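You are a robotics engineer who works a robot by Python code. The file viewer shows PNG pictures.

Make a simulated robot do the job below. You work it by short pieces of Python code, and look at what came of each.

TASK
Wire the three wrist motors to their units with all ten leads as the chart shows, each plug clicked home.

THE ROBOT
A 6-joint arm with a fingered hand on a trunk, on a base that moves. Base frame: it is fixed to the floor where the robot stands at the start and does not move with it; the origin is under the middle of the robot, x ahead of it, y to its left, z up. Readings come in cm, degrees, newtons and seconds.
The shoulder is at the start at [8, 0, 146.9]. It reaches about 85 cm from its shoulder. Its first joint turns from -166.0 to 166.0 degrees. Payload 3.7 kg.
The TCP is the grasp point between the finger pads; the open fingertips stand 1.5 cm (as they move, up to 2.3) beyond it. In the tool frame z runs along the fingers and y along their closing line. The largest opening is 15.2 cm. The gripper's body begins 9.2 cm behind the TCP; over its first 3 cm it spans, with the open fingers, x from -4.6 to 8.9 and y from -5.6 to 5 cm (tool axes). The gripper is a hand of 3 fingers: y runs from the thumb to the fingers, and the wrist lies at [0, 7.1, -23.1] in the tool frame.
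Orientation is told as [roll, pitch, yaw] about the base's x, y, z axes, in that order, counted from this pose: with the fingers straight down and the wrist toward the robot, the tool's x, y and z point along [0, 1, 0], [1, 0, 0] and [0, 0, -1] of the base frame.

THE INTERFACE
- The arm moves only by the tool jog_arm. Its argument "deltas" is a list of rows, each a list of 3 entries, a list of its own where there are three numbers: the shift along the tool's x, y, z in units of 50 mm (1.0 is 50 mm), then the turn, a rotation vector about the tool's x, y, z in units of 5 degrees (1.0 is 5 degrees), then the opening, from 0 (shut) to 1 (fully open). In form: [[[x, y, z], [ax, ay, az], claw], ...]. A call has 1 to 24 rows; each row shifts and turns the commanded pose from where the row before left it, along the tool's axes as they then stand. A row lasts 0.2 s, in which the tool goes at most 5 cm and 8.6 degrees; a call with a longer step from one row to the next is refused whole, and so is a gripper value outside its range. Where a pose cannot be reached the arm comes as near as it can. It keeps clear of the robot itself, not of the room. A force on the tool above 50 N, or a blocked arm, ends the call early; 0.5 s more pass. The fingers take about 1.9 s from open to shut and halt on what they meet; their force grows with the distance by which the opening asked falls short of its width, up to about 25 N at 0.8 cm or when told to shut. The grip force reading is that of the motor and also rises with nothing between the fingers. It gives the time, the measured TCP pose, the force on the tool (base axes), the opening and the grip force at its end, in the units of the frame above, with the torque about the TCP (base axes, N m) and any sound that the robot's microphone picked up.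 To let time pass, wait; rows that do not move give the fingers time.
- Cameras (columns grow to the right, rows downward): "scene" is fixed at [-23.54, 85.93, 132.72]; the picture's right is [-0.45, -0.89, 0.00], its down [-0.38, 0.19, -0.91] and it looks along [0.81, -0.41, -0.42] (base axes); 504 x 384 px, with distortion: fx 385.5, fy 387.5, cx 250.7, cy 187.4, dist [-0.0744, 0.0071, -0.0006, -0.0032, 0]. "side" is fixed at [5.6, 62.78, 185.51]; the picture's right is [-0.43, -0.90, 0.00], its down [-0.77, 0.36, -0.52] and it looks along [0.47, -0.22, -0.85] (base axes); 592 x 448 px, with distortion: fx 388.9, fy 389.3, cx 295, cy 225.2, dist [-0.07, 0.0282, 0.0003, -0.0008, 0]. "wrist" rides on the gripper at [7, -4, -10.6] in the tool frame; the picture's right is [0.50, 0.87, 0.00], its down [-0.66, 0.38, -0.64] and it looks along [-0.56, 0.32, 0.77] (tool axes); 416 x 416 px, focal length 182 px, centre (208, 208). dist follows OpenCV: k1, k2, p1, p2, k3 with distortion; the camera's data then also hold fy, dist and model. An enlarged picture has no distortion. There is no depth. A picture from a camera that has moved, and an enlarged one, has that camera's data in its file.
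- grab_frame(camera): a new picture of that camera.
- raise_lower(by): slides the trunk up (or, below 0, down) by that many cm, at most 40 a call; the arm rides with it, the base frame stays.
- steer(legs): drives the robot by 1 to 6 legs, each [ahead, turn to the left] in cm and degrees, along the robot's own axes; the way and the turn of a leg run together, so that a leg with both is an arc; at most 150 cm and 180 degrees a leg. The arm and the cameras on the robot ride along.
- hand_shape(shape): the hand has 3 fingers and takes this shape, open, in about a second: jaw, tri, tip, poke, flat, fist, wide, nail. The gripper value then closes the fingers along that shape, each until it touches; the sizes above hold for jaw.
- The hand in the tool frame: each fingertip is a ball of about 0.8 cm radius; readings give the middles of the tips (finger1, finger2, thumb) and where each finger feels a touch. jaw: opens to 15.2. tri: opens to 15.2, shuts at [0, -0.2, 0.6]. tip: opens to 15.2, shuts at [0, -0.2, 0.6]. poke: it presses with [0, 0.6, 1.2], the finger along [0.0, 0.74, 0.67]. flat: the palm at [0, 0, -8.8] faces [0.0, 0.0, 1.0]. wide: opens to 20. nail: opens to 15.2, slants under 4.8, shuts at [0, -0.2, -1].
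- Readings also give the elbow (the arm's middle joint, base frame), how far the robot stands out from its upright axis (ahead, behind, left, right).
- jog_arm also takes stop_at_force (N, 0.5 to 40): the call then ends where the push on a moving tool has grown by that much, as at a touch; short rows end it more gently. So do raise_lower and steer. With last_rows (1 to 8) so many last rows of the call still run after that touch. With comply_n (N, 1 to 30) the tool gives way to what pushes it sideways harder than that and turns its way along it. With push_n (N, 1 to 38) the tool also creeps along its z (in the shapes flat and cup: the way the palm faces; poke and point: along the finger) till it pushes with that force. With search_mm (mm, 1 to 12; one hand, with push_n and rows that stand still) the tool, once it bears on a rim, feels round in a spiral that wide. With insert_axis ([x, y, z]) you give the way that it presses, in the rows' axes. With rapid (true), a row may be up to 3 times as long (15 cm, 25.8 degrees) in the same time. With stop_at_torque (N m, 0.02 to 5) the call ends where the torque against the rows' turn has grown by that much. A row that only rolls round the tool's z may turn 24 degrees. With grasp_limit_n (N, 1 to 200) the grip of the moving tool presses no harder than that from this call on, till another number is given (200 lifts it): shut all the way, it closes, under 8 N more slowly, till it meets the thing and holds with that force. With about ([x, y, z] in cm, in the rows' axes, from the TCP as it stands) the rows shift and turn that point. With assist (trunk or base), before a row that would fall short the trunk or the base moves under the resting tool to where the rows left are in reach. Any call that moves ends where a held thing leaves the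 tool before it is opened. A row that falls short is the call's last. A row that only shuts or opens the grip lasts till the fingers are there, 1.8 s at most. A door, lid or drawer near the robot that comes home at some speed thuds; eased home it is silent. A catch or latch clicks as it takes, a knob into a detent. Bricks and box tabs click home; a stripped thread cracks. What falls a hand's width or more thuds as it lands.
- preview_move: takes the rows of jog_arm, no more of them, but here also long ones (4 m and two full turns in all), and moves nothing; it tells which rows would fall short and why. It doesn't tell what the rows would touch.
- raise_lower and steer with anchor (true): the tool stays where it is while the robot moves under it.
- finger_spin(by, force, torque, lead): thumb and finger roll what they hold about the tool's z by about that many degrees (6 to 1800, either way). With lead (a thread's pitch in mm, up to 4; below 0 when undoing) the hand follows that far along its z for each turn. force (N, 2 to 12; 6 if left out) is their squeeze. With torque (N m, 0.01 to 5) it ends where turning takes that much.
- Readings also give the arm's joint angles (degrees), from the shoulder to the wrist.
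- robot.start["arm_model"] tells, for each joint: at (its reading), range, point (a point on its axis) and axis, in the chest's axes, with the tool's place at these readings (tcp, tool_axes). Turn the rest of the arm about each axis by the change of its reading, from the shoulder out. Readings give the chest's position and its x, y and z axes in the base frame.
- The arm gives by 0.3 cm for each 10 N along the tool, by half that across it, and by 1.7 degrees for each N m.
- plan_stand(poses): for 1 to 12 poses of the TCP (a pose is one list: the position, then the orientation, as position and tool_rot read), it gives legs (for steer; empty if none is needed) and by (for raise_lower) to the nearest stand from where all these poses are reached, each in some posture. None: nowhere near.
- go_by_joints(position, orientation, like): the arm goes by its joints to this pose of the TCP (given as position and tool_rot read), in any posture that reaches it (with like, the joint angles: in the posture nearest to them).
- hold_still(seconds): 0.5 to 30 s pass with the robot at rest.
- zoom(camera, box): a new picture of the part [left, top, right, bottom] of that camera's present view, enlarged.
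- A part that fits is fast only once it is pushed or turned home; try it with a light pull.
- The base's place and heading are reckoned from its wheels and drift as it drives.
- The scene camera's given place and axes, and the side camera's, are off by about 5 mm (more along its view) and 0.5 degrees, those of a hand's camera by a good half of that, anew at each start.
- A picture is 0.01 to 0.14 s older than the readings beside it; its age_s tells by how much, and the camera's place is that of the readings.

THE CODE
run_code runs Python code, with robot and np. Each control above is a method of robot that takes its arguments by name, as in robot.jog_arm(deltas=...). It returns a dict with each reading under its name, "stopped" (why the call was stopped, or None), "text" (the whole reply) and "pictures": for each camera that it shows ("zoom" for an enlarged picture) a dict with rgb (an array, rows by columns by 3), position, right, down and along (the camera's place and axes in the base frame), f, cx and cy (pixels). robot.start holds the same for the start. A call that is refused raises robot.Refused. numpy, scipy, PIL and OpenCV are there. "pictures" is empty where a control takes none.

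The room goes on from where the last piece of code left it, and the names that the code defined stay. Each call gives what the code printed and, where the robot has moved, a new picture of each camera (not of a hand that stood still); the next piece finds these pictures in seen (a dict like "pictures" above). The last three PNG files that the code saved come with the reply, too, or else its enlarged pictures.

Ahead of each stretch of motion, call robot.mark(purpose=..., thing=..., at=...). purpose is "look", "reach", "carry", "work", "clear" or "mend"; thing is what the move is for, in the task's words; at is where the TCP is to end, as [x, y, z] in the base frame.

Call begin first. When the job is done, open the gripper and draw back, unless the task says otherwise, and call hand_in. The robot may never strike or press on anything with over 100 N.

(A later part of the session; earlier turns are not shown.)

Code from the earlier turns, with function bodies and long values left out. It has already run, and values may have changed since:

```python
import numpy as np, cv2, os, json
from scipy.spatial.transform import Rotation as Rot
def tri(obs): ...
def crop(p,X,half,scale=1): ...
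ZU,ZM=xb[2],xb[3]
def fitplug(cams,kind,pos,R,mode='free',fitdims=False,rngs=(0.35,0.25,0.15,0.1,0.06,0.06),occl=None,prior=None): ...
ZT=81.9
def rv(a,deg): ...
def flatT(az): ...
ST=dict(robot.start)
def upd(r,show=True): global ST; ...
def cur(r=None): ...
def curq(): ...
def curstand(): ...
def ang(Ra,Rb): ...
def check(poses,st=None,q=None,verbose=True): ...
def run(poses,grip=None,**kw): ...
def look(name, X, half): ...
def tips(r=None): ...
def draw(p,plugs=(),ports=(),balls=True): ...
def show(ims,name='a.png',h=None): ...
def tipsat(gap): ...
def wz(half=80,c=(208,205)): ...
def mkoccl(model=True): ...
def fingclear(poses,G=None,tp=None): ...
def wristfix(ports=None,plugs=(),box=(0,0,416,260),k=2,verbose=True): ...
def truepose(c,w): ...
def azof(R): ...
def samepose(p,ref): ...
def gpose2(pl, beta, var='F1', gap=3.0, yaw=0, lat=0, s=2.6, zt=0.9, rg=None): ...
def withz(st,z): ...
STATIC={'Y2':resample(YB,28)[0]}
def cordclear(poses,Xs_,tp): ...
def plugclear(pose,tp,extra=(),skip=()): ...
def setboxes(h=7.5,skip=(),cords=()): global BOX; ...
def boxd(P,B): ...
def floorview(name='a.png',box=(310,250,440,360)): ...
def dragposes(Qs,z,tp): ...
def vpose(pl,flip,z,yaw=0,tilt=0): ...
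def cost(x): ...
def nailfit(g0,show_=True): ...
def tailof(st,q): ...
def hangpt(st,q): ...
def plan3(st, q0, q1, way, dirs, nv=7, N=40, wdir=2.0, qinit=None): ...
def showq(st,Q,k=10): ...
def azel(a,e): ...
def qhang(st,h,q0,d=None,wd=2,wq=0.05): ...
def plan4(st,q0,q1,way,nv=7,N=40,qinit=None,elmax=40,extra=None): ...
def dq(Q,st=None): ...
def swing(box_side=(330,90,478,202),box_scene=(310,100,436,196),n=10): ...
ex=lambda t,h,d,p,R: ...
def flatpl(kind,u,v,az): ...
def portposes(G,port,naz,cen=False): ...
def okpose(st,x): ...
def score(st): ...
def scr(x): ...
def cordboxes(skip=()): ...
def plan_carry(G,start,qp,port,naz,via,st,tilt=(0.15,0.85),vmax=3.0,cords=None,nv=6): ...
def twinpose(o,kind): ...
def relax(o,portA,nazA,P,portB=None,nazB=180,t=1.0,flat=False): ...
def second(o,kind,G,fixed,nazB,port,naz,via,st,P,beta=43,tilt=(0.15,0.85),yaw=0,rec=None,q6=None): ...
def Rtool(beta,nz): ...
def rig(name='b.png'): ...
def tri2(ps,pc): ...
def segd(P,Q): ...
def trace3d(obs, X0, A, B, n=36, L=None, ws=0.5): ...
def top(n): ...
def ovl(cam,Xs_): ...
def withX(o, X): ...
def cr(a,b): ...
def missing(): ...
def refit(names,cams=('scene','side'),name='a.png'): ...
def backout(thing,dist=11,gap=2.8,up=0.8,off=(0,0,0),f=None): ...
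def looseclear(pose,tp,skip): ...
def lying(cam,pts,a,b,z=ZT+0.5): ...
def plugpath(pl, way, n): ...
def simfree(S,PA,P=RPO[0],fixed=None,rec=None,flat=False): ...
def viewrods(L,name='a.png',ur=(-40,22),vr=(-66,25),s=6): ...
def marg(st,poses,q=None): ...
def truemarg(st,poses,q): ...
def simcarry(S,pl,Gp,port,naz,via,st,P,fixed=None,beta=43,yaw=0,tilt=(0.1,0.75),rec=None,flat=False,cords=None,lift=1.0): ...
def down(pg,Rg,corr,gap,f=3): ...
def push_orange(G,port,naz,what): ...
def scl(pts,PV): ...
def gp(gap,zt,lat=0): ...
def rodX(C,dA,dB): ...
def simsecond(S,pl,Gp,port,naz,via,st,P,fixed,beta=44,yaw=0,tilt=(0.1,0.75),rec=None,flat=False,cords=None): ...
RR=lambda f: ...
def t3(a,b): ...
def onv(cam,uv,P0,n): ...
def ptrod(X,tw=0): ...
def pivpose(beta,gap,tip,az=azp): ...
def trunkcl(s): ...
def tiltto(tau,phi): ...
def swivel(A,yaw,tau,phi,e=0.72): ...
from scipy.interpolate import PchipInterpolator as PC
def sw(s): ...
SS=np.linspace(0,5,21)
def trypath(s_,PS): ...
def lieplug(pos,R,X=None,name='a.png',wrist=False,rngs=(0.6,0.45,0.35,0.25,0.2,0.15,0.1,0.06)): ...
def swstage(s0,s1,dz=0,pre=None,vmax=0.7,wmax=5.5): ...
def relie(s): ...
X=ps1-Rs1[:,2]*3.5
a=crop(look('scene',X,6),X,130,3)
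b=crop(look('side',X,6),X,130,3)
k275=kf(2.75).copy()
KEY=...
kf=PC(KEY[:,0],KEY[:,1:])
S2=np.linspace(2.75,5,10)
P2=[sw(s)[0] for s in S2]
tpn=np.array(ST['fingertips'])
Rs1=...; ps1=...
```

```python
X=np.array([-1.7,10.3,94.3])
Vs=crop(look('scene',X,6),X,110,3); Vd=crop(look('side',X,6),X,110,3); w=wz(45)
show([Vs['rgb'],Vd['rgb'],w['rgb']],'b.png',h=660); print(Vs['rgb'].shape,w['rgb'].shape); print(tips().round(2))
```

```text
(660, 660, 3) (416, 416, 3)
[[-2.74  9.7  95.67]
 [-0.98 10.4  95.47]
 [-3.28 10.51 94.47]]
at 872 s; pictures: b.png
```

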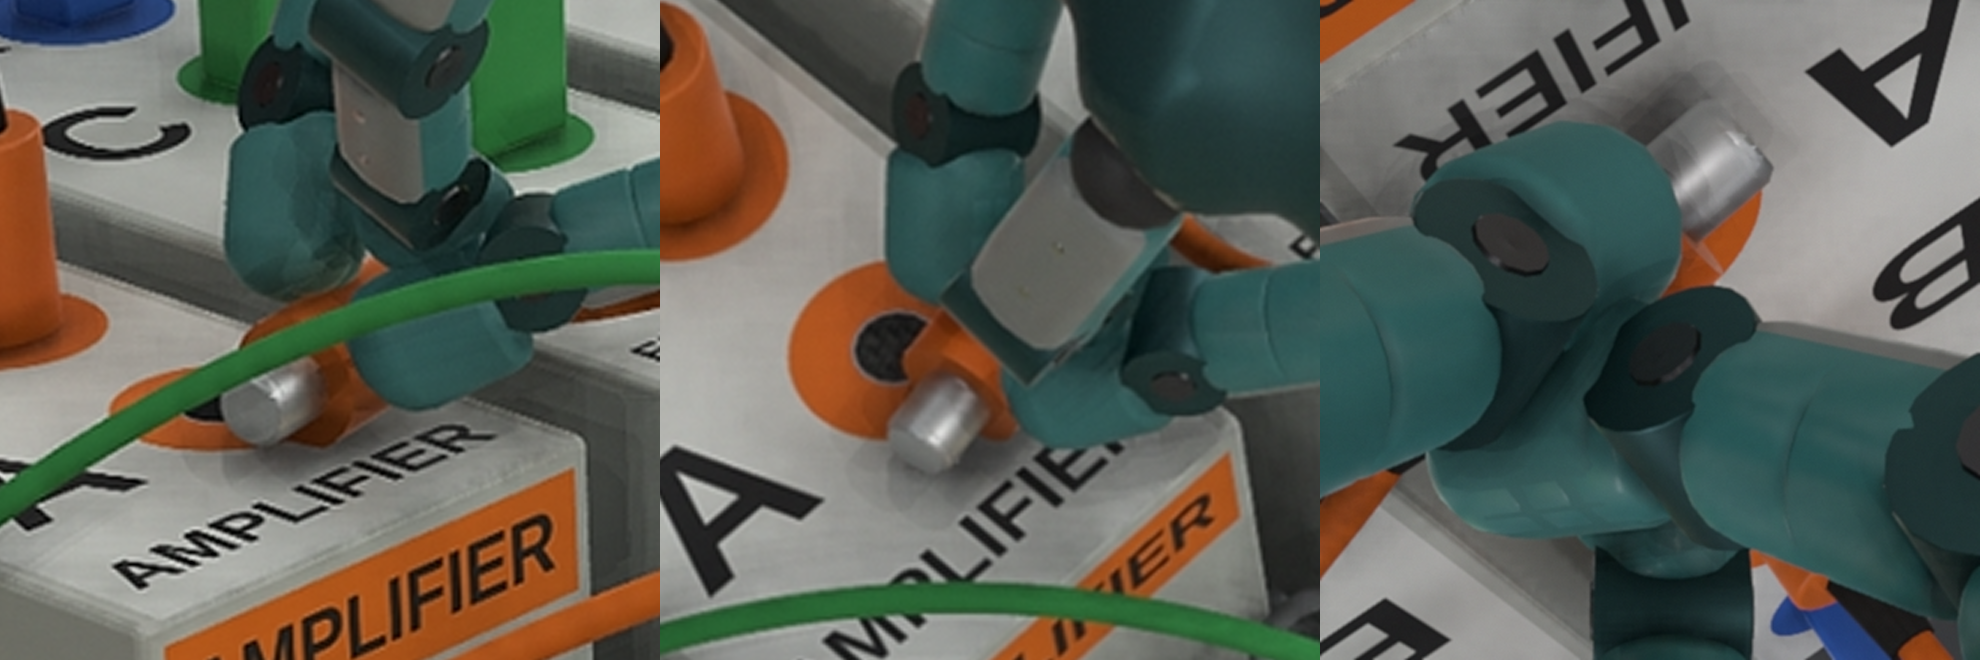

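```python
tipX,e=tri([(Vs,np.array([250,418.])),(Vd,np.array([255,448.]))]); print(tipX.round(2),e)
for az in (85,95,105,115):
    R=flatT(az); pos=tipX-R[:,2]*1.2
    a,b,_,e=fitplug([Vs,Vd],'orange',pos,R,occl=mkoccl(),rngs=(0.2,0.15,0.1,0.06,0.06)); print(az,a.round(2),round(azof(b),1),np.degrees(np.arcsin(b[2,2])).round(1),round(e,4))
R=flatT(100); pos=tipX-R[:,2]*1.2
a,b,_,e=fitplug([Vs,Vd],'orange',pos,R,occl=mkoccl(),rngs=(0.2,0.15,0.1,0.06,0.06))
show([draw(p,[('orange',a,b)],['ampA'],True) for p in (Vs,Vd)],h=660)
def rel(a,b):
    T=tips(); t=b[:,2]; h=np.cross([0,0,1.],t); h/=np.linalg.norm(h); n=np.cross(t,h); print('tips (behind,left,up)',[[round(float(x),2) for x in(-(k_-a)@t,(k_-a)@h,(k_-a)@n)] for k_ in T])
rel(a,b); ps1,Rs1=a,b
r=upd(robot.hold_still(seconds=0.5)) if False else None
```

```text
[-2.02 12.35 93.67] [0.020666842765958312, 0.020666842765958288]
85 [-2.07 11.16 93.61] 75.1 -7.7 0.0154
95 [-1.93 11.27 93.82] 95.4 -3.9 0.0058
105 [-1.92 11.29 93.87] 98.2 -3.6 0.0053
115 [-1.83 11.31 93.79] 104.5 1.3 0.0069
tips (behind,left,up) [[1.55, 1.05, 1.72], [1.12, -0.8, 1.55], [0.61, 1.47, 0.57]]
at 872 s; pictures: a.png
```

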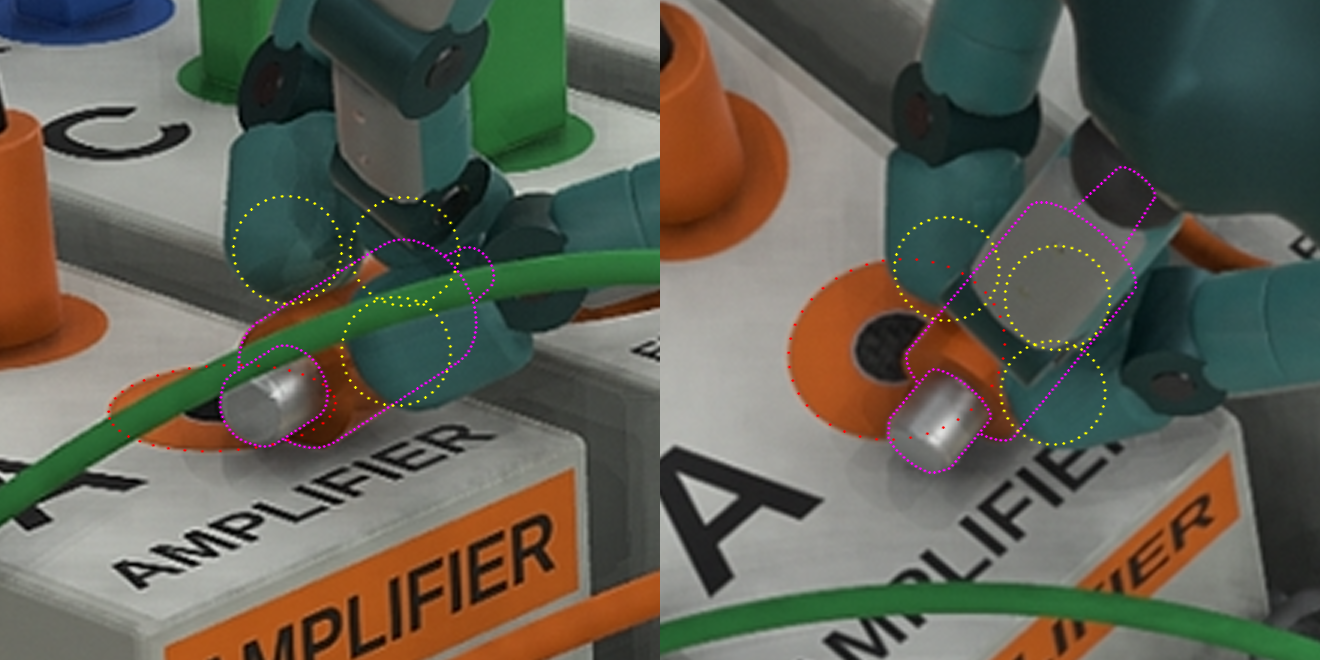

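```python
r=swstage(3.9,5,dz=0.08)
X=np.array([-1.7,10.3,94.3])
Vs=crop(look('scene',X,6),X,110,3); Vd=crop(look('side',X,6),X,110,3)
M=tips()[1:].mean(0)
for az in (58,66,74):
    R=flatT(az); pos=np.r_[M[:2],93.85]+R[:,2]*0.95
    a,b,_,e=fitplug([Vs,Vd],'orange',pos,R,occl=mkoccl(),rngs=(0.35,0.25,0.2,0.15,0.1,0.06,0.06)); print(az,a.round(2),round(azof(b),1),np.degrees(np.arcsin(b[2,2])).round(1),round(e,4)); rel(a,b)
    if az==66: ps1,Rs1=a,b
show([draw(p,[('orange',ps1,Rs1)],['ampA'],True) for p in (Vs,Vd)],h=660)
```

```text
rows 10 margins [154.  73.  41. 124.  13. 154.] hand 3.3 arm 10.3 maxdq 4 end [  1.  40.  56.  40. -96.  18.]
t=874.0 tcp [-2.38  9.78 96.27] F [-0.3  1.9 16.9] gap 0.01 ff 25.1 q [  1  40  56  41 -96  19] zc 139.38 | joints allow a turn about the tool's z of: [130.0, -200.0]
   left [ 0.1   0.07 -0.31] 0.9
   tips [[-1.83, -0.92, -0.96], [-0.53, 0.31, 0.52], [-0.04, -0.53, 0.61]] off plan [-0.16  0.07  0.65]
58 [-1.74 10.34 93.38] 57.9 -6.3 0.0133
tips (behind,left,up) [[3.14, 0.01, 1.76], [0.88, -0.28, 2.23], [0.86, 0.7, 2.17]]
66 [-1.89 10.62 93.57] 71.4 -3.6 0.018
tips (behind,left,up) [[3.17, 0.46, 1.71], [1.02, -0.36, 2.05], [0.78, 0.59, 2.02]]
74 [-1.95 10.79 93.64] 73.0 -2.7 0.0132
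tips (behind,left,up) [[3.27, 0.44, 1.68], [1.14, -0.44, 1.99], [0.87, 0.5, 1.95]]
at 874 s; pictures: scene, wrist, side, a.png
```

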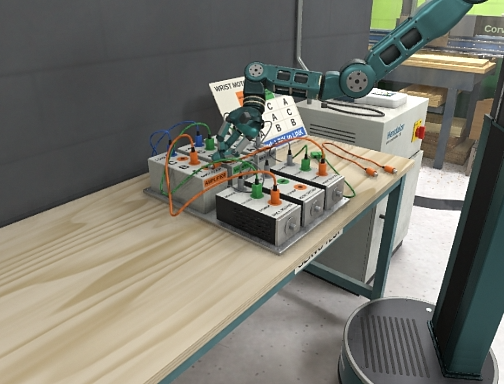

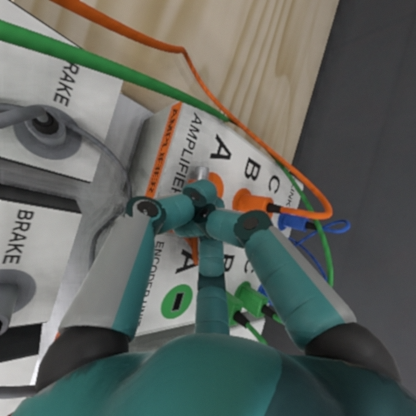

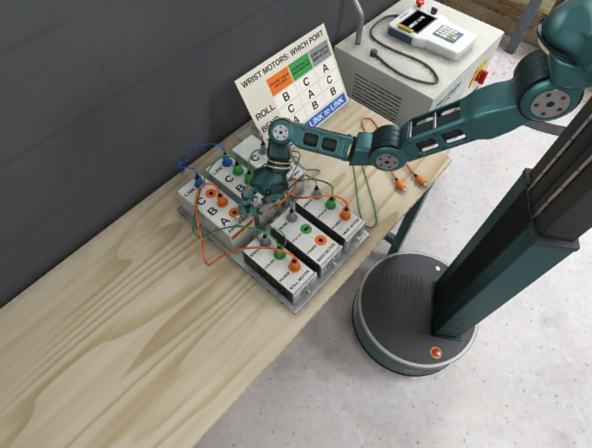

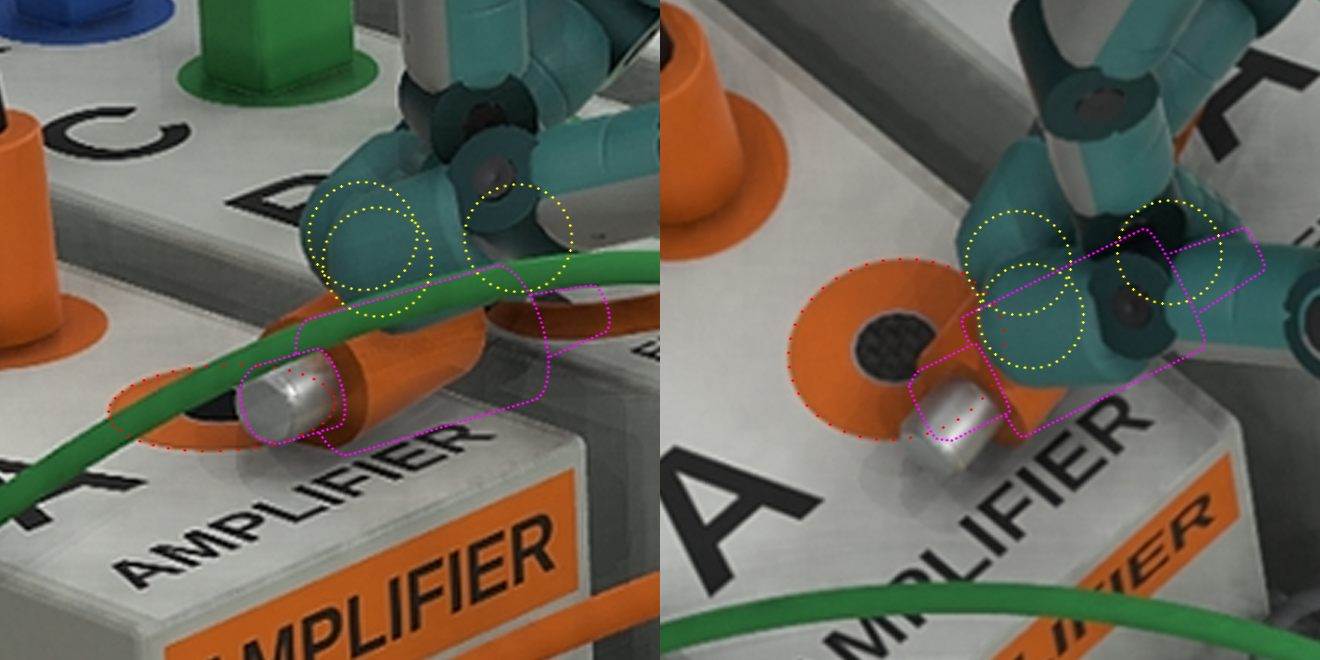

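```python
Vs=crop(look('scene',X,6),X,130,3); Vd=crop(look('side',X,6),X,130,3)
for az in (88,96):
    R=flatT(az); pos=np.array([-2.1,11.15,93.85])
    a,b,_,e=fitplug([Vs,Vd],'orange',pos,R,occl=mkoccl(),rngs=(0.25,0.2,0.15,0.1,0.06,0.06)); print(az,a.round(2),round(azof(b),1),np.degrees(np.arcsin(b[2,2])).round(1),round(e,4)); rel(a,b)
ps1,Rs1=a,b
w=wz(70)
show([draw(p,[('orange',ps1,Rs1)],['ampA'],True) for p in (Vs,Vd)]+[w['rgb']],h=660)
ms,mc=rig()
```

```text
88 [-2.04 11.22 93.86] 96.3 -2.7 0.0067
tips (behind,left,up) [[3.26, 1.62, 1.46], [1.66, -0.03, 1.75], [1.04, 0.73, 1.73]]
96 [-1.99 11.24 93.82] 100.6 0.4 0.0062
tips (behind,left,up) [[3.06, 1.9, 1.67], [1.57, 0.14, 1.88], [0.9, 0.85, 1.82]]
at 875 s; pictures: a.png, b.png, c.png
```

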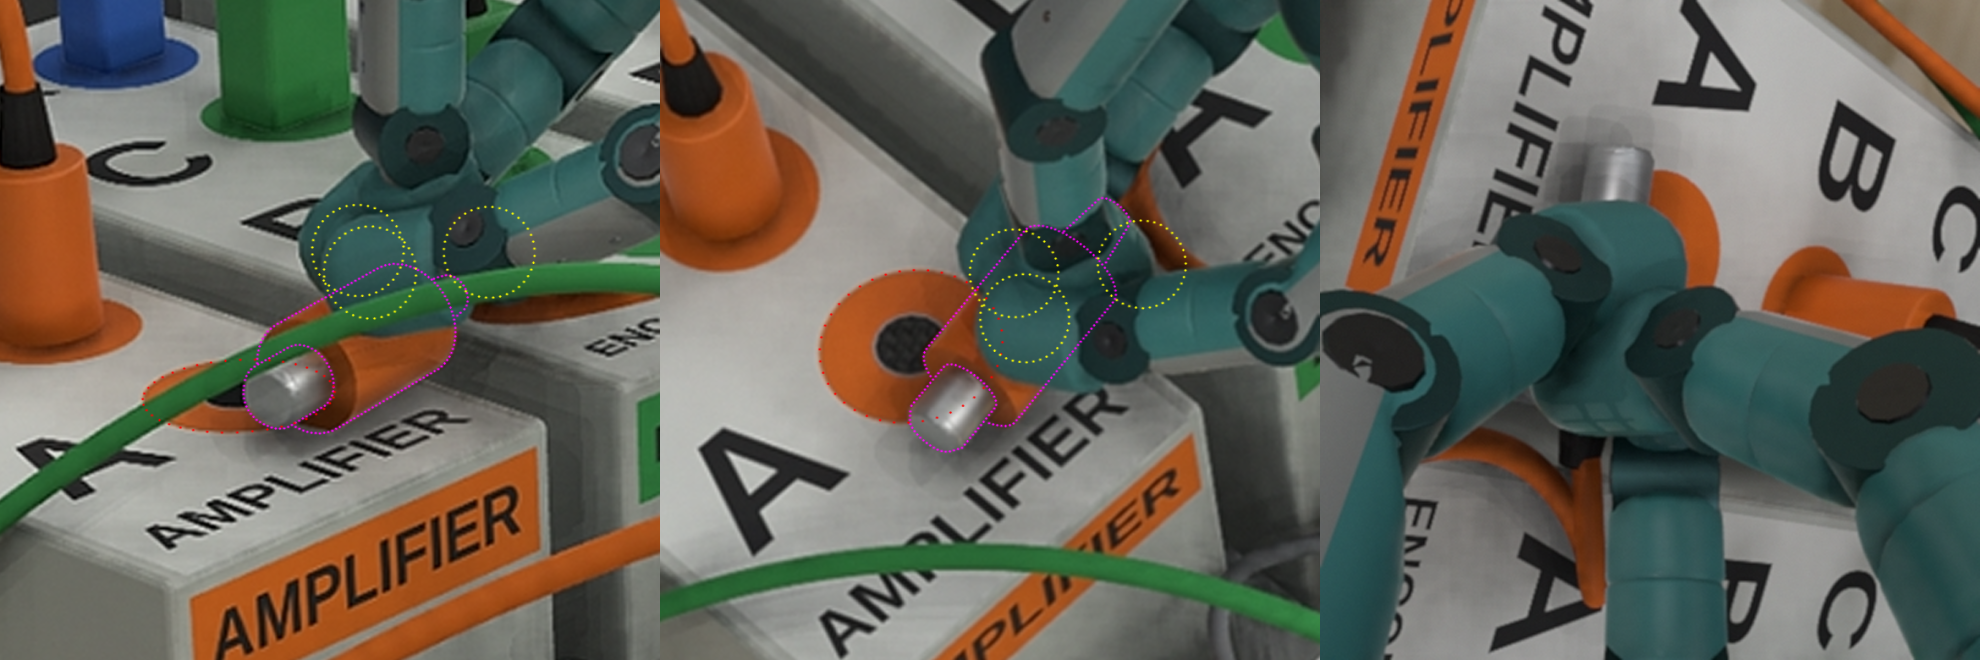

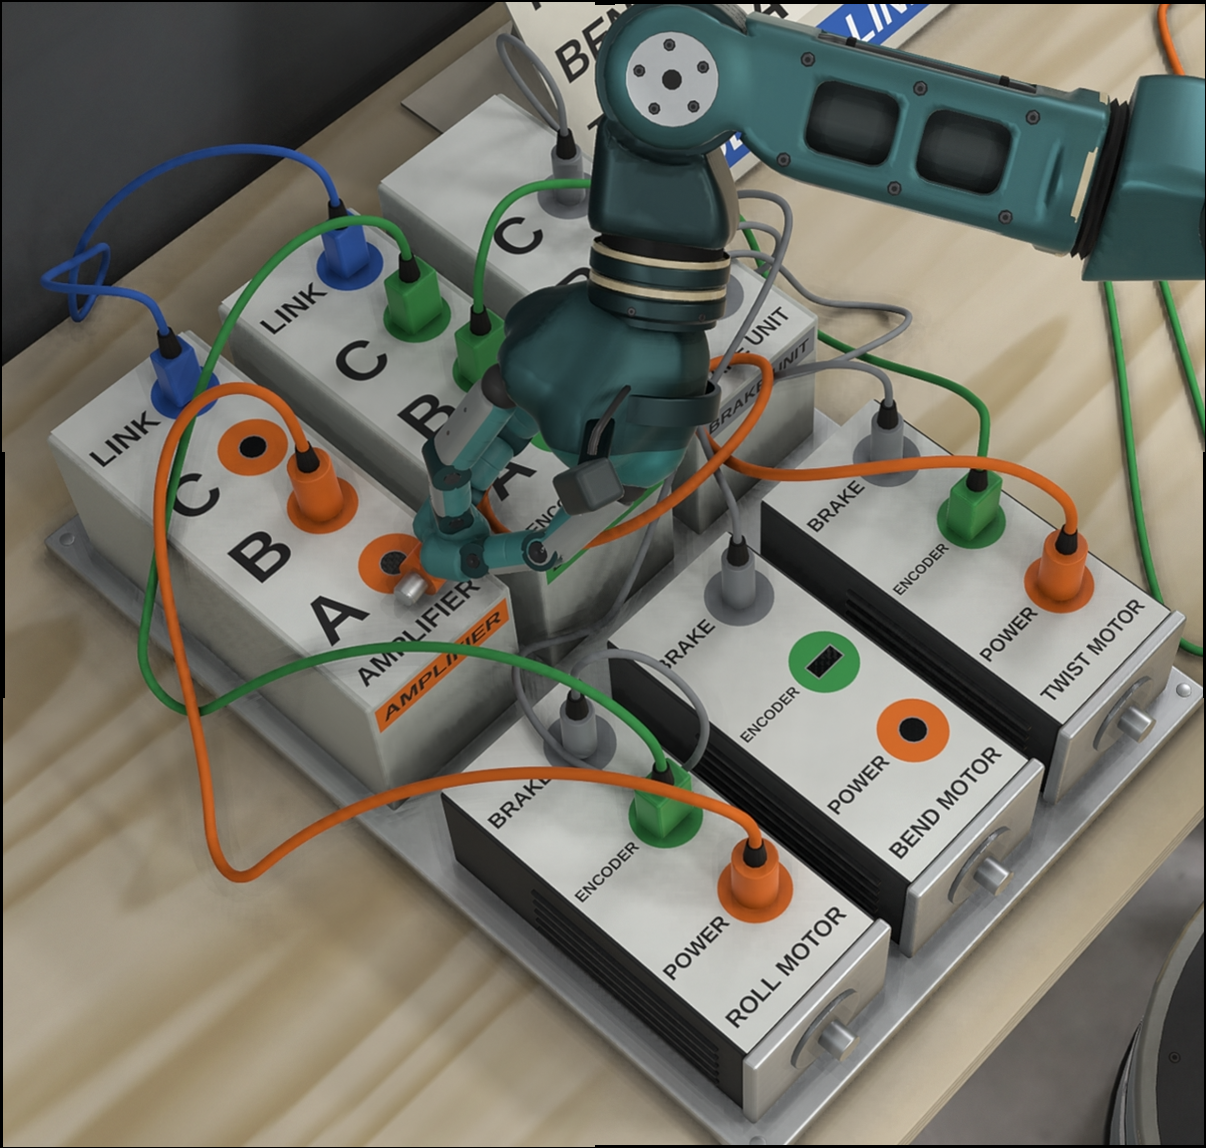

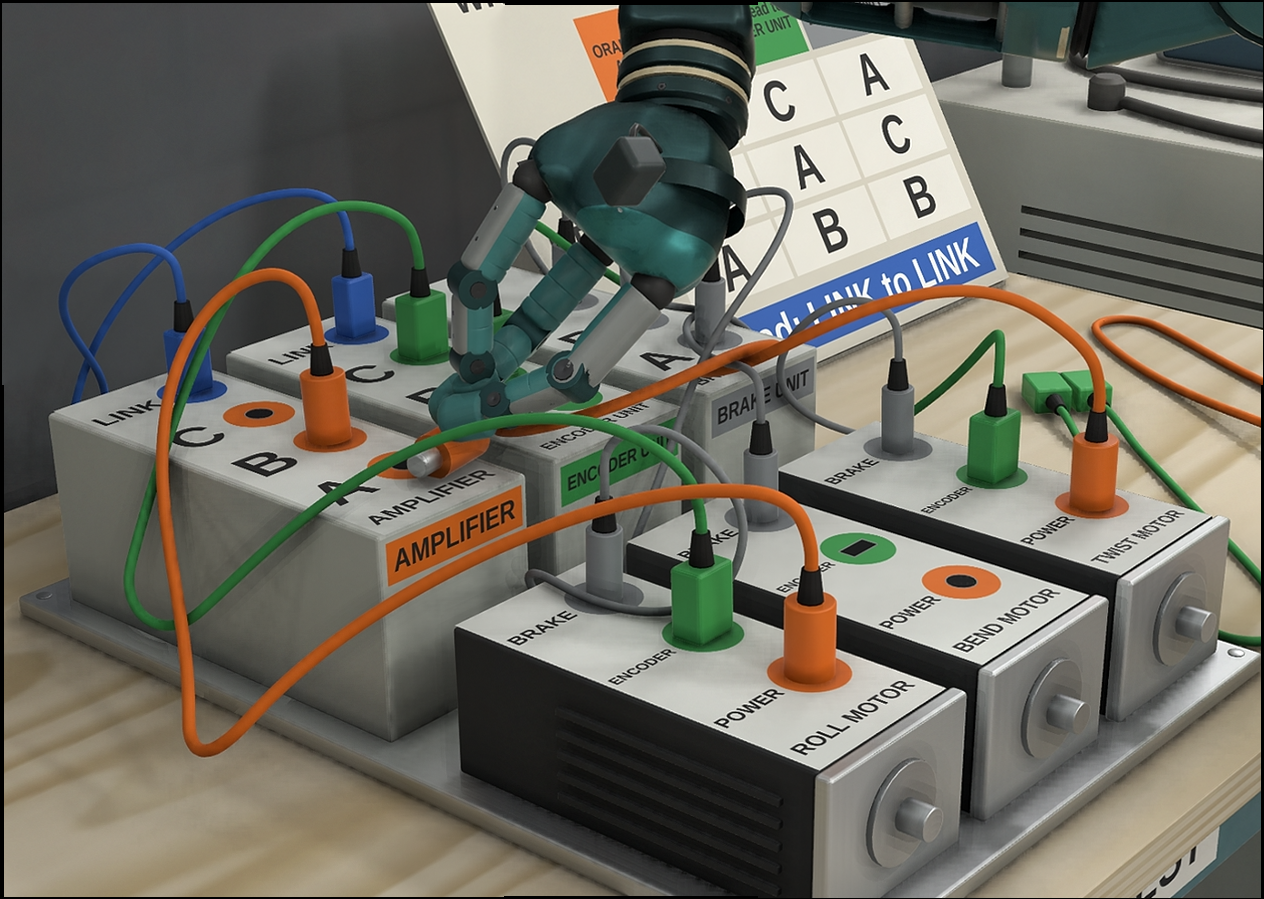

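```python
p,R=cur(); TP=np.array(ST['fingertips']); M=p+R@TP[1:].mean(0)
def midpose(M,R,gap): return M-R@tipsat(gap)[1:].mean(0),R
right=np.array([np.cos(np.radians(8)),np.sin(np.radians(8)),0])
R1=rv([0,0,1],7)@R; M1=M+right*0.55+[0,0,-0.6+0.1]
e1=midpose(M1,R1,1.3); print((e1[0]-p).round(2))
def lerp(a,b,s): return a[0]*(1-s)+b[0]*s,a[1]@Rot.from_rotvec(Rot.from_matrix(a[1].T@b[1]).as_rotvec()*s).as_matrix()
ps=[(p+right*0.3,lerp((p,R),e1,0.2)[1]),(p+right*0.5,lerp((p,R),e1,0.4)[1])]; ps+=[lerp(ps[1],e1,s) for s in (0.33,0.66,1,1,1)]
c=check(ps); print(truemarg(curstand(),[(e1[0]+[0,0,-1.3],e1[1])],curq()))
if c and c['m']>3:
    r=run(ps,grip=np.array([0,0,0.5,0.9,1.3,1.3,1.3])/15.2,grasp_limit_n=12); print(r['fingertips'])
def fitlie(azs,back=1.3,rngs=(0.35,0.25,0.2,0.15,0.1,0.06,0.06)):
    global ps1,Rs1,Vs,Vd
    M=tips()[1:].mean(0); X=np.r_[M[:2],94.3]; Vs=crop(look('scene',X,6),X,130,3); Vd=crop(look('side',X,6),X,130,3); best=None
    for az in azs:
      for bk in np.atleast_1d(back):
        R=flatT(az); a,b,_,e=fitplug([Vs,Vd],'orange',np.r_[M[:2],93.87]+R[:,2]*bk,R,occl=mkoccl(),rngs=rngs); print(az,bk,a.round(2),round(azof(b),1),np.degrees(np.arcsin(b[2,2])).round(1),round(e,4))
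        if best is None or e<best[0]: best=(e,a,b)
    ps1,Rs1=best[1:]; rel(ps1,Rs1); w=wz(70); show([draw(p,[('orange',ps1,Rs1)],['ampA'],False) for p in (Vs,Vd)]+[w['rgb']],h=620)
fitlie((75,86,97))
```

```text
[ 0.72  0.33 -0.19]
  rows 7 margins [162.  78.  42. 123.  18. 155.] hand 3.8 arm 10.2 maxdq 3 end [  2.  46.  44.  40. -96.   8.]
[(21, 39)]
t=876.7 tcp [-1.48  9.83 96.4 ] F [-2.6 -1.9 22.7] gap 1.51 ff 0.1 q [  3  47  42  40 -96   8] zc 139.47 | mean force: [-0.89, -0.36, 20.23] ; touch: [-, -, [-0.39, -1.35, 1.27]] ; joints allow a turn about the tool's z of: [140.0, -190.0]
   left [-0.17  0.28 -0.32] 0.19
[[-0.21, -0.18, -0.17], [-1.5, 0.82, 0.67], [0.06, -1.32, 0.4]]
75 1.3 [-0.48 10.5  93.23] 58.7 -14.1 0.0153
86 1.3 [-1.7  11.3  93.96] 91.8 0.8 0.0097
97 1.3 [-1.19 10.33 93.36] 98.8 -2.5 0.0087
tips (behind,left,up) [[0.82, 0.57, 2.93], [1.38, -0.81, 1.87], [0.07, 1.45, 2.34]]
at 879 s; pictures: scene, wrist, side, a.png
```

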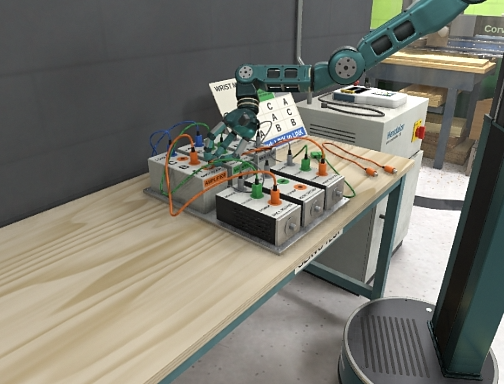

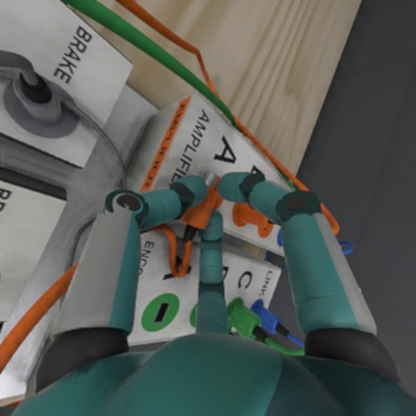

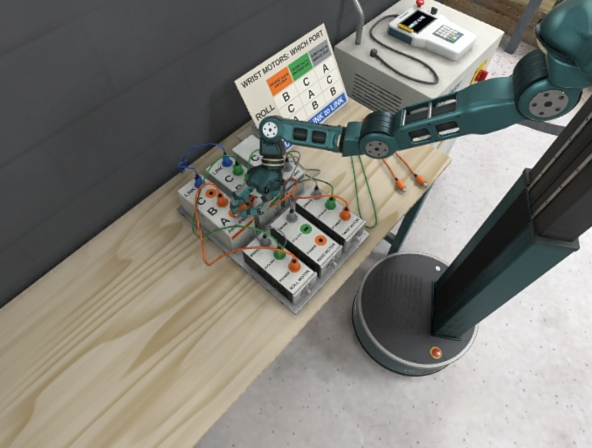

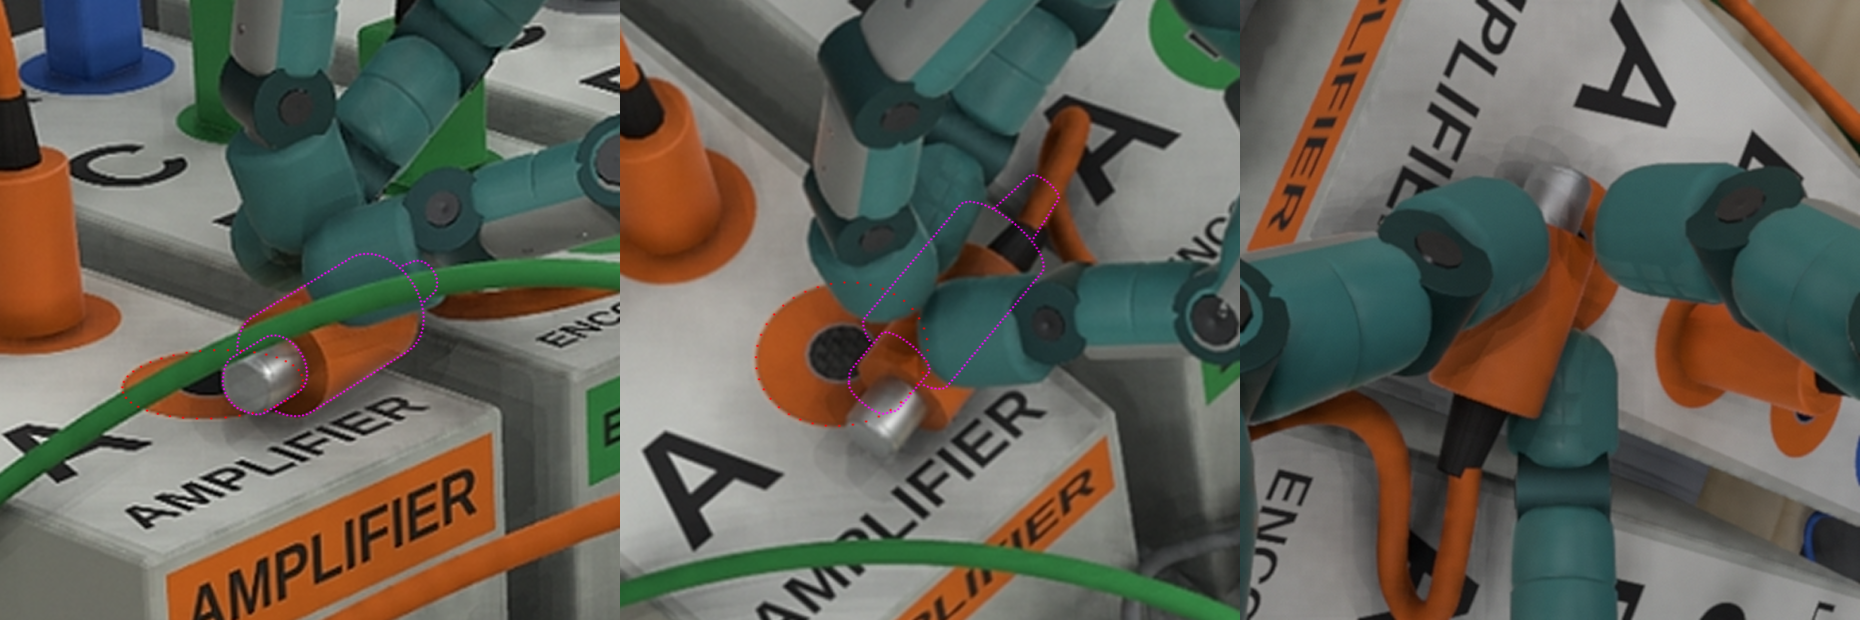

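```python
r=upd(robot.hold_still(seconds=0.5)); print(r['fingertips'])
def fit3(pos,R,rngs=(0.25,0.2,0.15,0.1,0.06,0.06)):
    global ps1,Rs1,corr1
    X=pos-R[:,2]*1.5; V={cm:crop(look(cm,X,6),X,130,3) for cm in('scene','side')}
    w=wz(70); c,wc=wristfix(); pt_,Rt_=truepose(c,wc); V['wrist']=samepose(w,wc); corr1=pt_-cur()[0]
    a,b,_,e=fitplug(list(V.values()),'orange',pos,R,occl=mkoccl(),rngs=rngs); print(a.round(2),round(azof(b),1),np.degrees(np.arcsin(b[2,2])).round(1),round(e,4),'corr',corr1.round(2)); rel(a-corr1,b)
    ps1,Rs1=a,b; show([draw(p,[('orange',a,b)],['ampA'],False) for p in V.values()],h=620); return V
V=fit3(np.array([-1.8,11.3,93.9]),flatT(94))
```

```text
t=879.3 tcp [-1.52  9.92 95.39] F [-0.6 -0.3  8.3] gap 1.26 ff 0.1 q [  2  47  41  40 -96   8] zc 139.49 | mean force: [-0.17, 0.37, 7.84] ; touch: [-, [-1.78, 0.58, 0.75], [-0.29, -1.13, 0.97]]
[[1.22, 0.73, 0.64], [-1.79, 1.08, 0.78], [0.07, -1.5, 0.69]]
cam fix [-0.24  0.   -0.19  0.11 -0.11 -0.45] res 0.005 n 144
[-1.67 10.98 93.92] 91.3 1.8 0.0143 corr [-0.21 -0.04 -0.17]
tips (behind,left,up) [[-0.29, -0.51, 1.84], [1.95, -1.54, 0.08], [0.56, 1.31, 0.35]]
at 880 s; pictures: scene, wrist, side, a.png
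```

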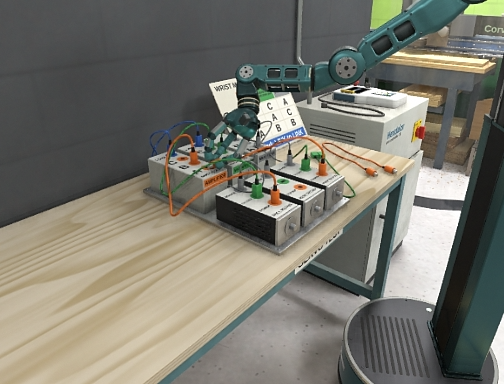

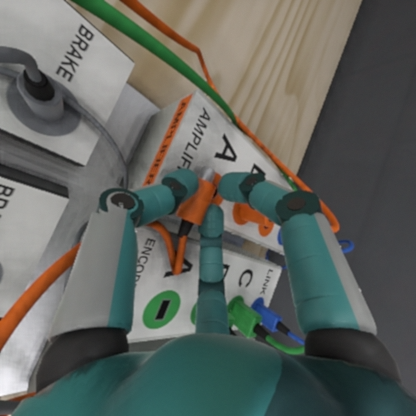

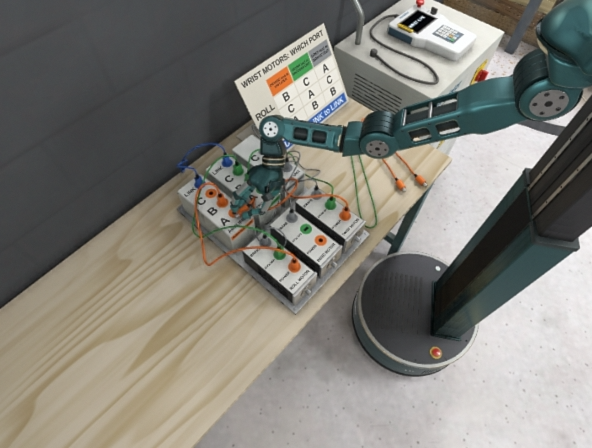

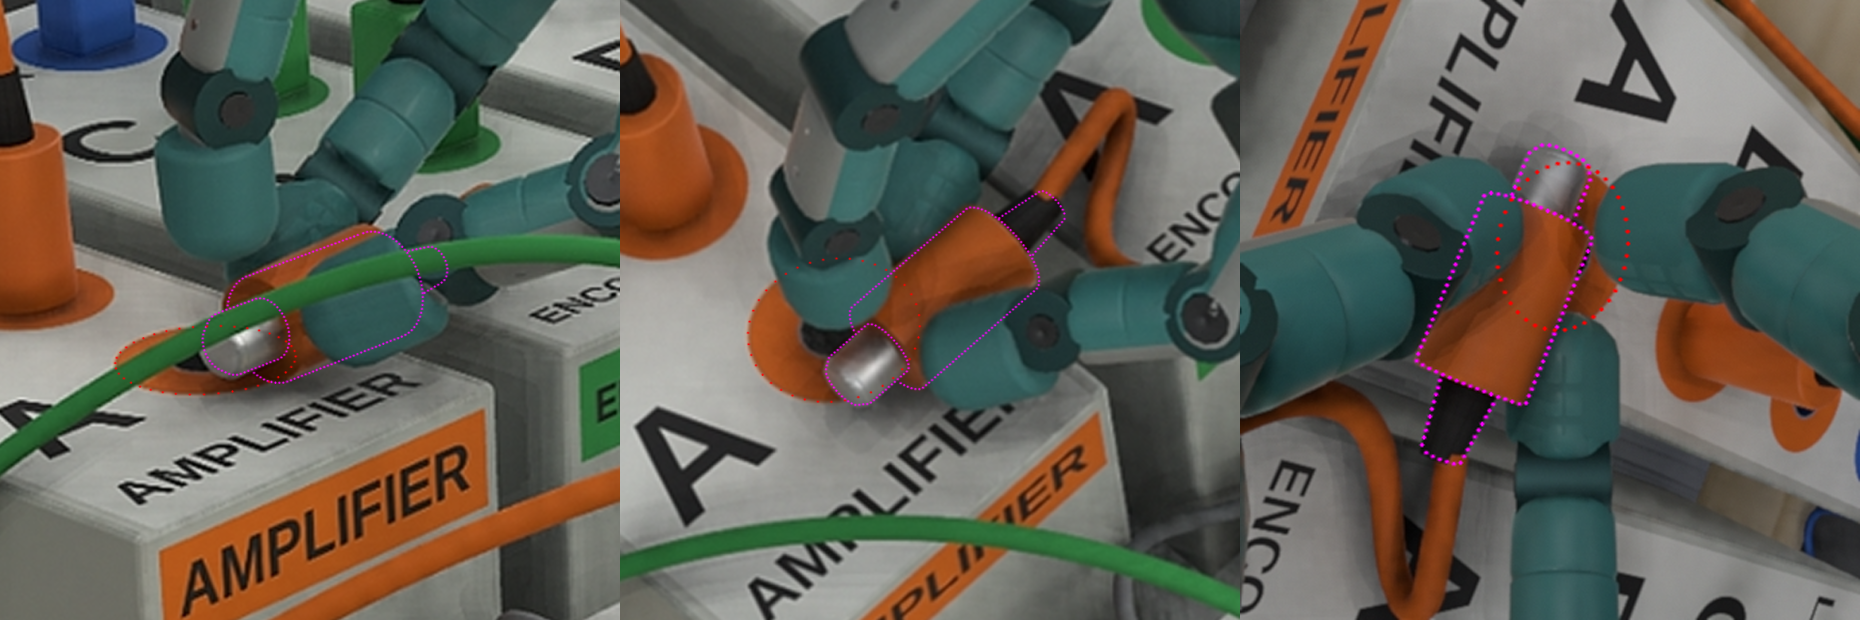

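```python
def gposeU(pl,beta,gap,s,yaw,zt=0.85,lat=0,z0=None):
    p,R=gpose2(pl,beta,gap=gap,s=s,yaw=yaw,zt=zt,lat=lat); return p+[0,0,(ZU if z0 is None else z0)-ZT],R
p,R=cur(); print(np.degrees(np.arccos(-R[2,2])),np.degrees(np.arctan2(-R[1,2],-R[0,2]))%360)
for sh in (0,1.0):
  for yaw in (-25,-20,-15,-10):
    pl=('orange',ps1+Rs1[:,2]*sh,flatT(azof(Rs1))); g=gposeU(pl,43,3.05,2.3,yaw); g=(g[0]-corr1,g[1])
    print(sh,yaw,(g[0]-p).round(2),round(ang(g[1],R),1),truemarg(curstand(),[g],curq()),truemarg(withz(curstand(),136),[g],curq()),plugclear(g,tipsat(3.05)),cordclear([g],[STATIC['G2'],STATIC['Y2'],STATIC['G1']],tipsat(3.05)))
```

```text
45.065222056734676 248.74570507596331
0 -25 [ 0.2  -0.99 -0.24] 2.9 [(19, 47)] [(13, 55)] 2.4 [3.2]
0 -20 [ 0.18 -0.98 -0.24] 3.5 [(19, 38)] [(12, 48)] 2.0 [3.1]
0 -15 [ 0.16 -0.98 -0.24] 8.1 [(21, 25)] [(12, 40)] 1.7 [2.9]
0 -10 [ 0.14 -0.97 -0.24] 13.1 [None] [(14, 26)] 1.5 [2.6]
1.0 -25 [ 0.18  0.01 -0.24] 2.9 [(21, 44)] [(15, 53)] 2.9 [3.4]
1.0 -20 [ 0.16  0.02 -0.24] 3.5 [(21, 35)] [(14, 46)] 2.6 [3.4]
1.0 -15 [ 0.14  0.02 -0.24] 8.1 [None] [(14, 36)] 2.4 [3.3]
1.0 -10 [ 0.12  0.03 -0.24] 13.1 [None] [(14, 16)] 2.2 [3.1]
at 880 s; pictures: none, as the robot has not moved
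```

```python
p,R=cur(); M=tips()[1:].mean(0); d=np.array([np.cos(np.radians(85)),np.sin(np.radians(85)),0])*1.2
ps=[(M+d*s+rv([0,0,1],-19*s)@(p-M)+[0,0,0.05],rv([0,0,1],-19*s)@R) for s in (0.15,0.42,0.72,0.92,1)]
c=check(ps)
r=run(ps); print(r['fingertips'])
Rz=rv([0,0,1],-19); V=fit3(M+corr1+d+Rz@(ps1-M-corr1),Rz@flatT(azof(Rs1)),rngs=(0.4,0.3,0.2,0.15,0.1,0.06,0.06))
```

```text
rows 5 margins [162.  79.  43. 124.  20. 141.] hand 3.5 arm 9.8 maxdq 7 end [ -2.  38.  59.  39. -87.  31.]
t=882.8 tcp [-1.44 11.   95.28] F [-1.2 -1.9  6.8] gap 1.44 ff 0.0 q [ -2  38  59  39 -88  31] zc 139.48 | touch: [-, [-1.11, 0.06, 0.9], [-0.21, -1.65, 0.97]] ; joints allow a turn about the tool's z of: [120.0, -210.0]
   left [0.08 0.17 0.16] 0.26
[[1.22, 0.73, 0.64], [-0.98, 0.61, 0.45], [-0.02, -2.14, 0.73]]
cam fix [ 0.01  0.   -0.11 -0.01 -0.06 -0.39] res 0.003 n 74
[-1.15 12.23 93.83] 71.1 -1.1 0.0135 corr [ 0.01 -0.05 -0.1 ]
tips (behind,left,up) [[0.0, -0.73, 1.89], [1.76, -1.07, 0.6], [0.86, 1.66, 0.06]]
at 883 s; pictures: scene, wrist, side, a.png
```

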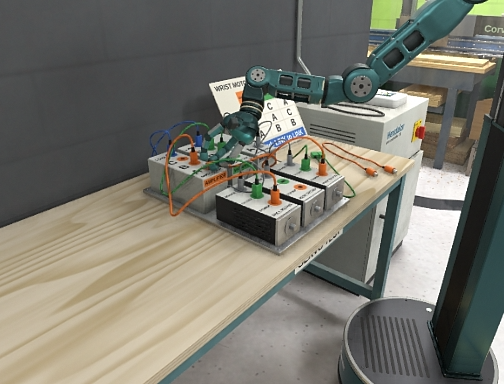

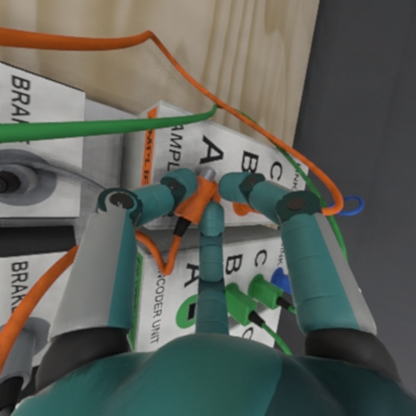

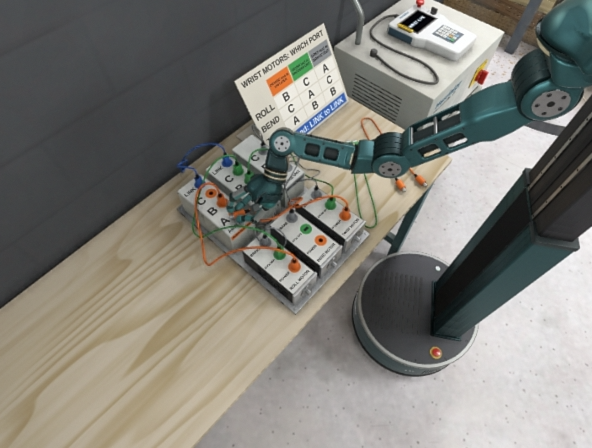

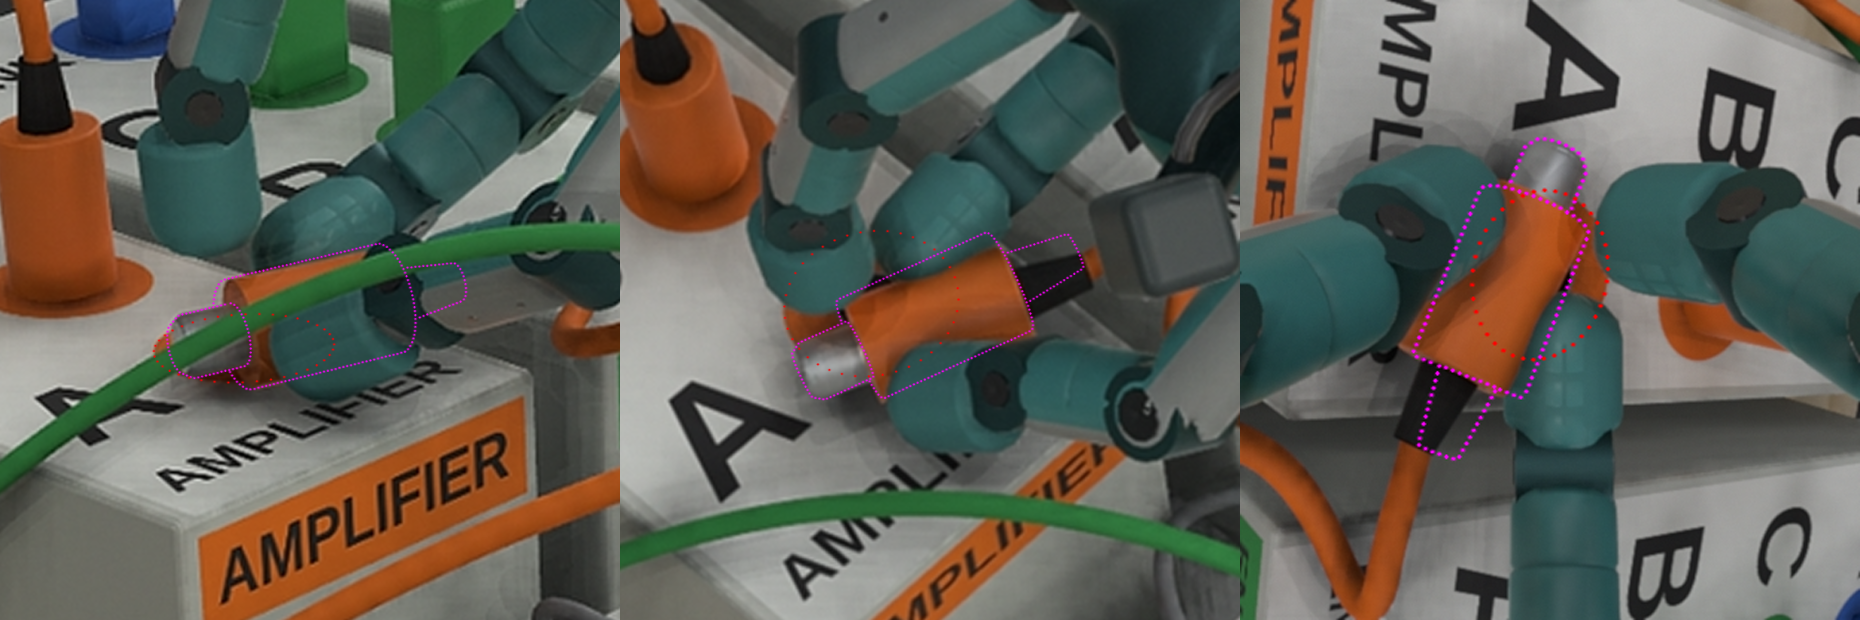

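```python
V=fit3(np.array([-1.15,12.2,93.9]),flatT(65),rngs=(0.25,0.2,0.15,0.1,0.06,0.06))
p,R=cur(); pl=('orange',ps1,flatT(azof(Rs1))); g=gposeU(pl,43,3.05,2.25,0); g=(g[0]-corr1,g[1])
print((g[0]-p).round(2),round(ang(g[1],R),1),truemarg(curstand(),[g],curq()),plugclear(g,tipsat(3.05)))
```

```text
cam fix [-0.04  0.05 -0.09  0.11 -0.07 -0.36] res 0.003 n 70
[-0.95 12.14 93.92] 60.4 0.1 0.0072 corr [-0.04  0.02 -0.08]
tips (behind,left,up) [[-0.19, -0.41, 1.83], [1.49, -1.08, 0.57], [1.13, 1.77, 0.01]]
[-0.48 -0.64 -0.23] 11.3 [(22, 53)] 3.2
at 887 s; pictures: a.png
```

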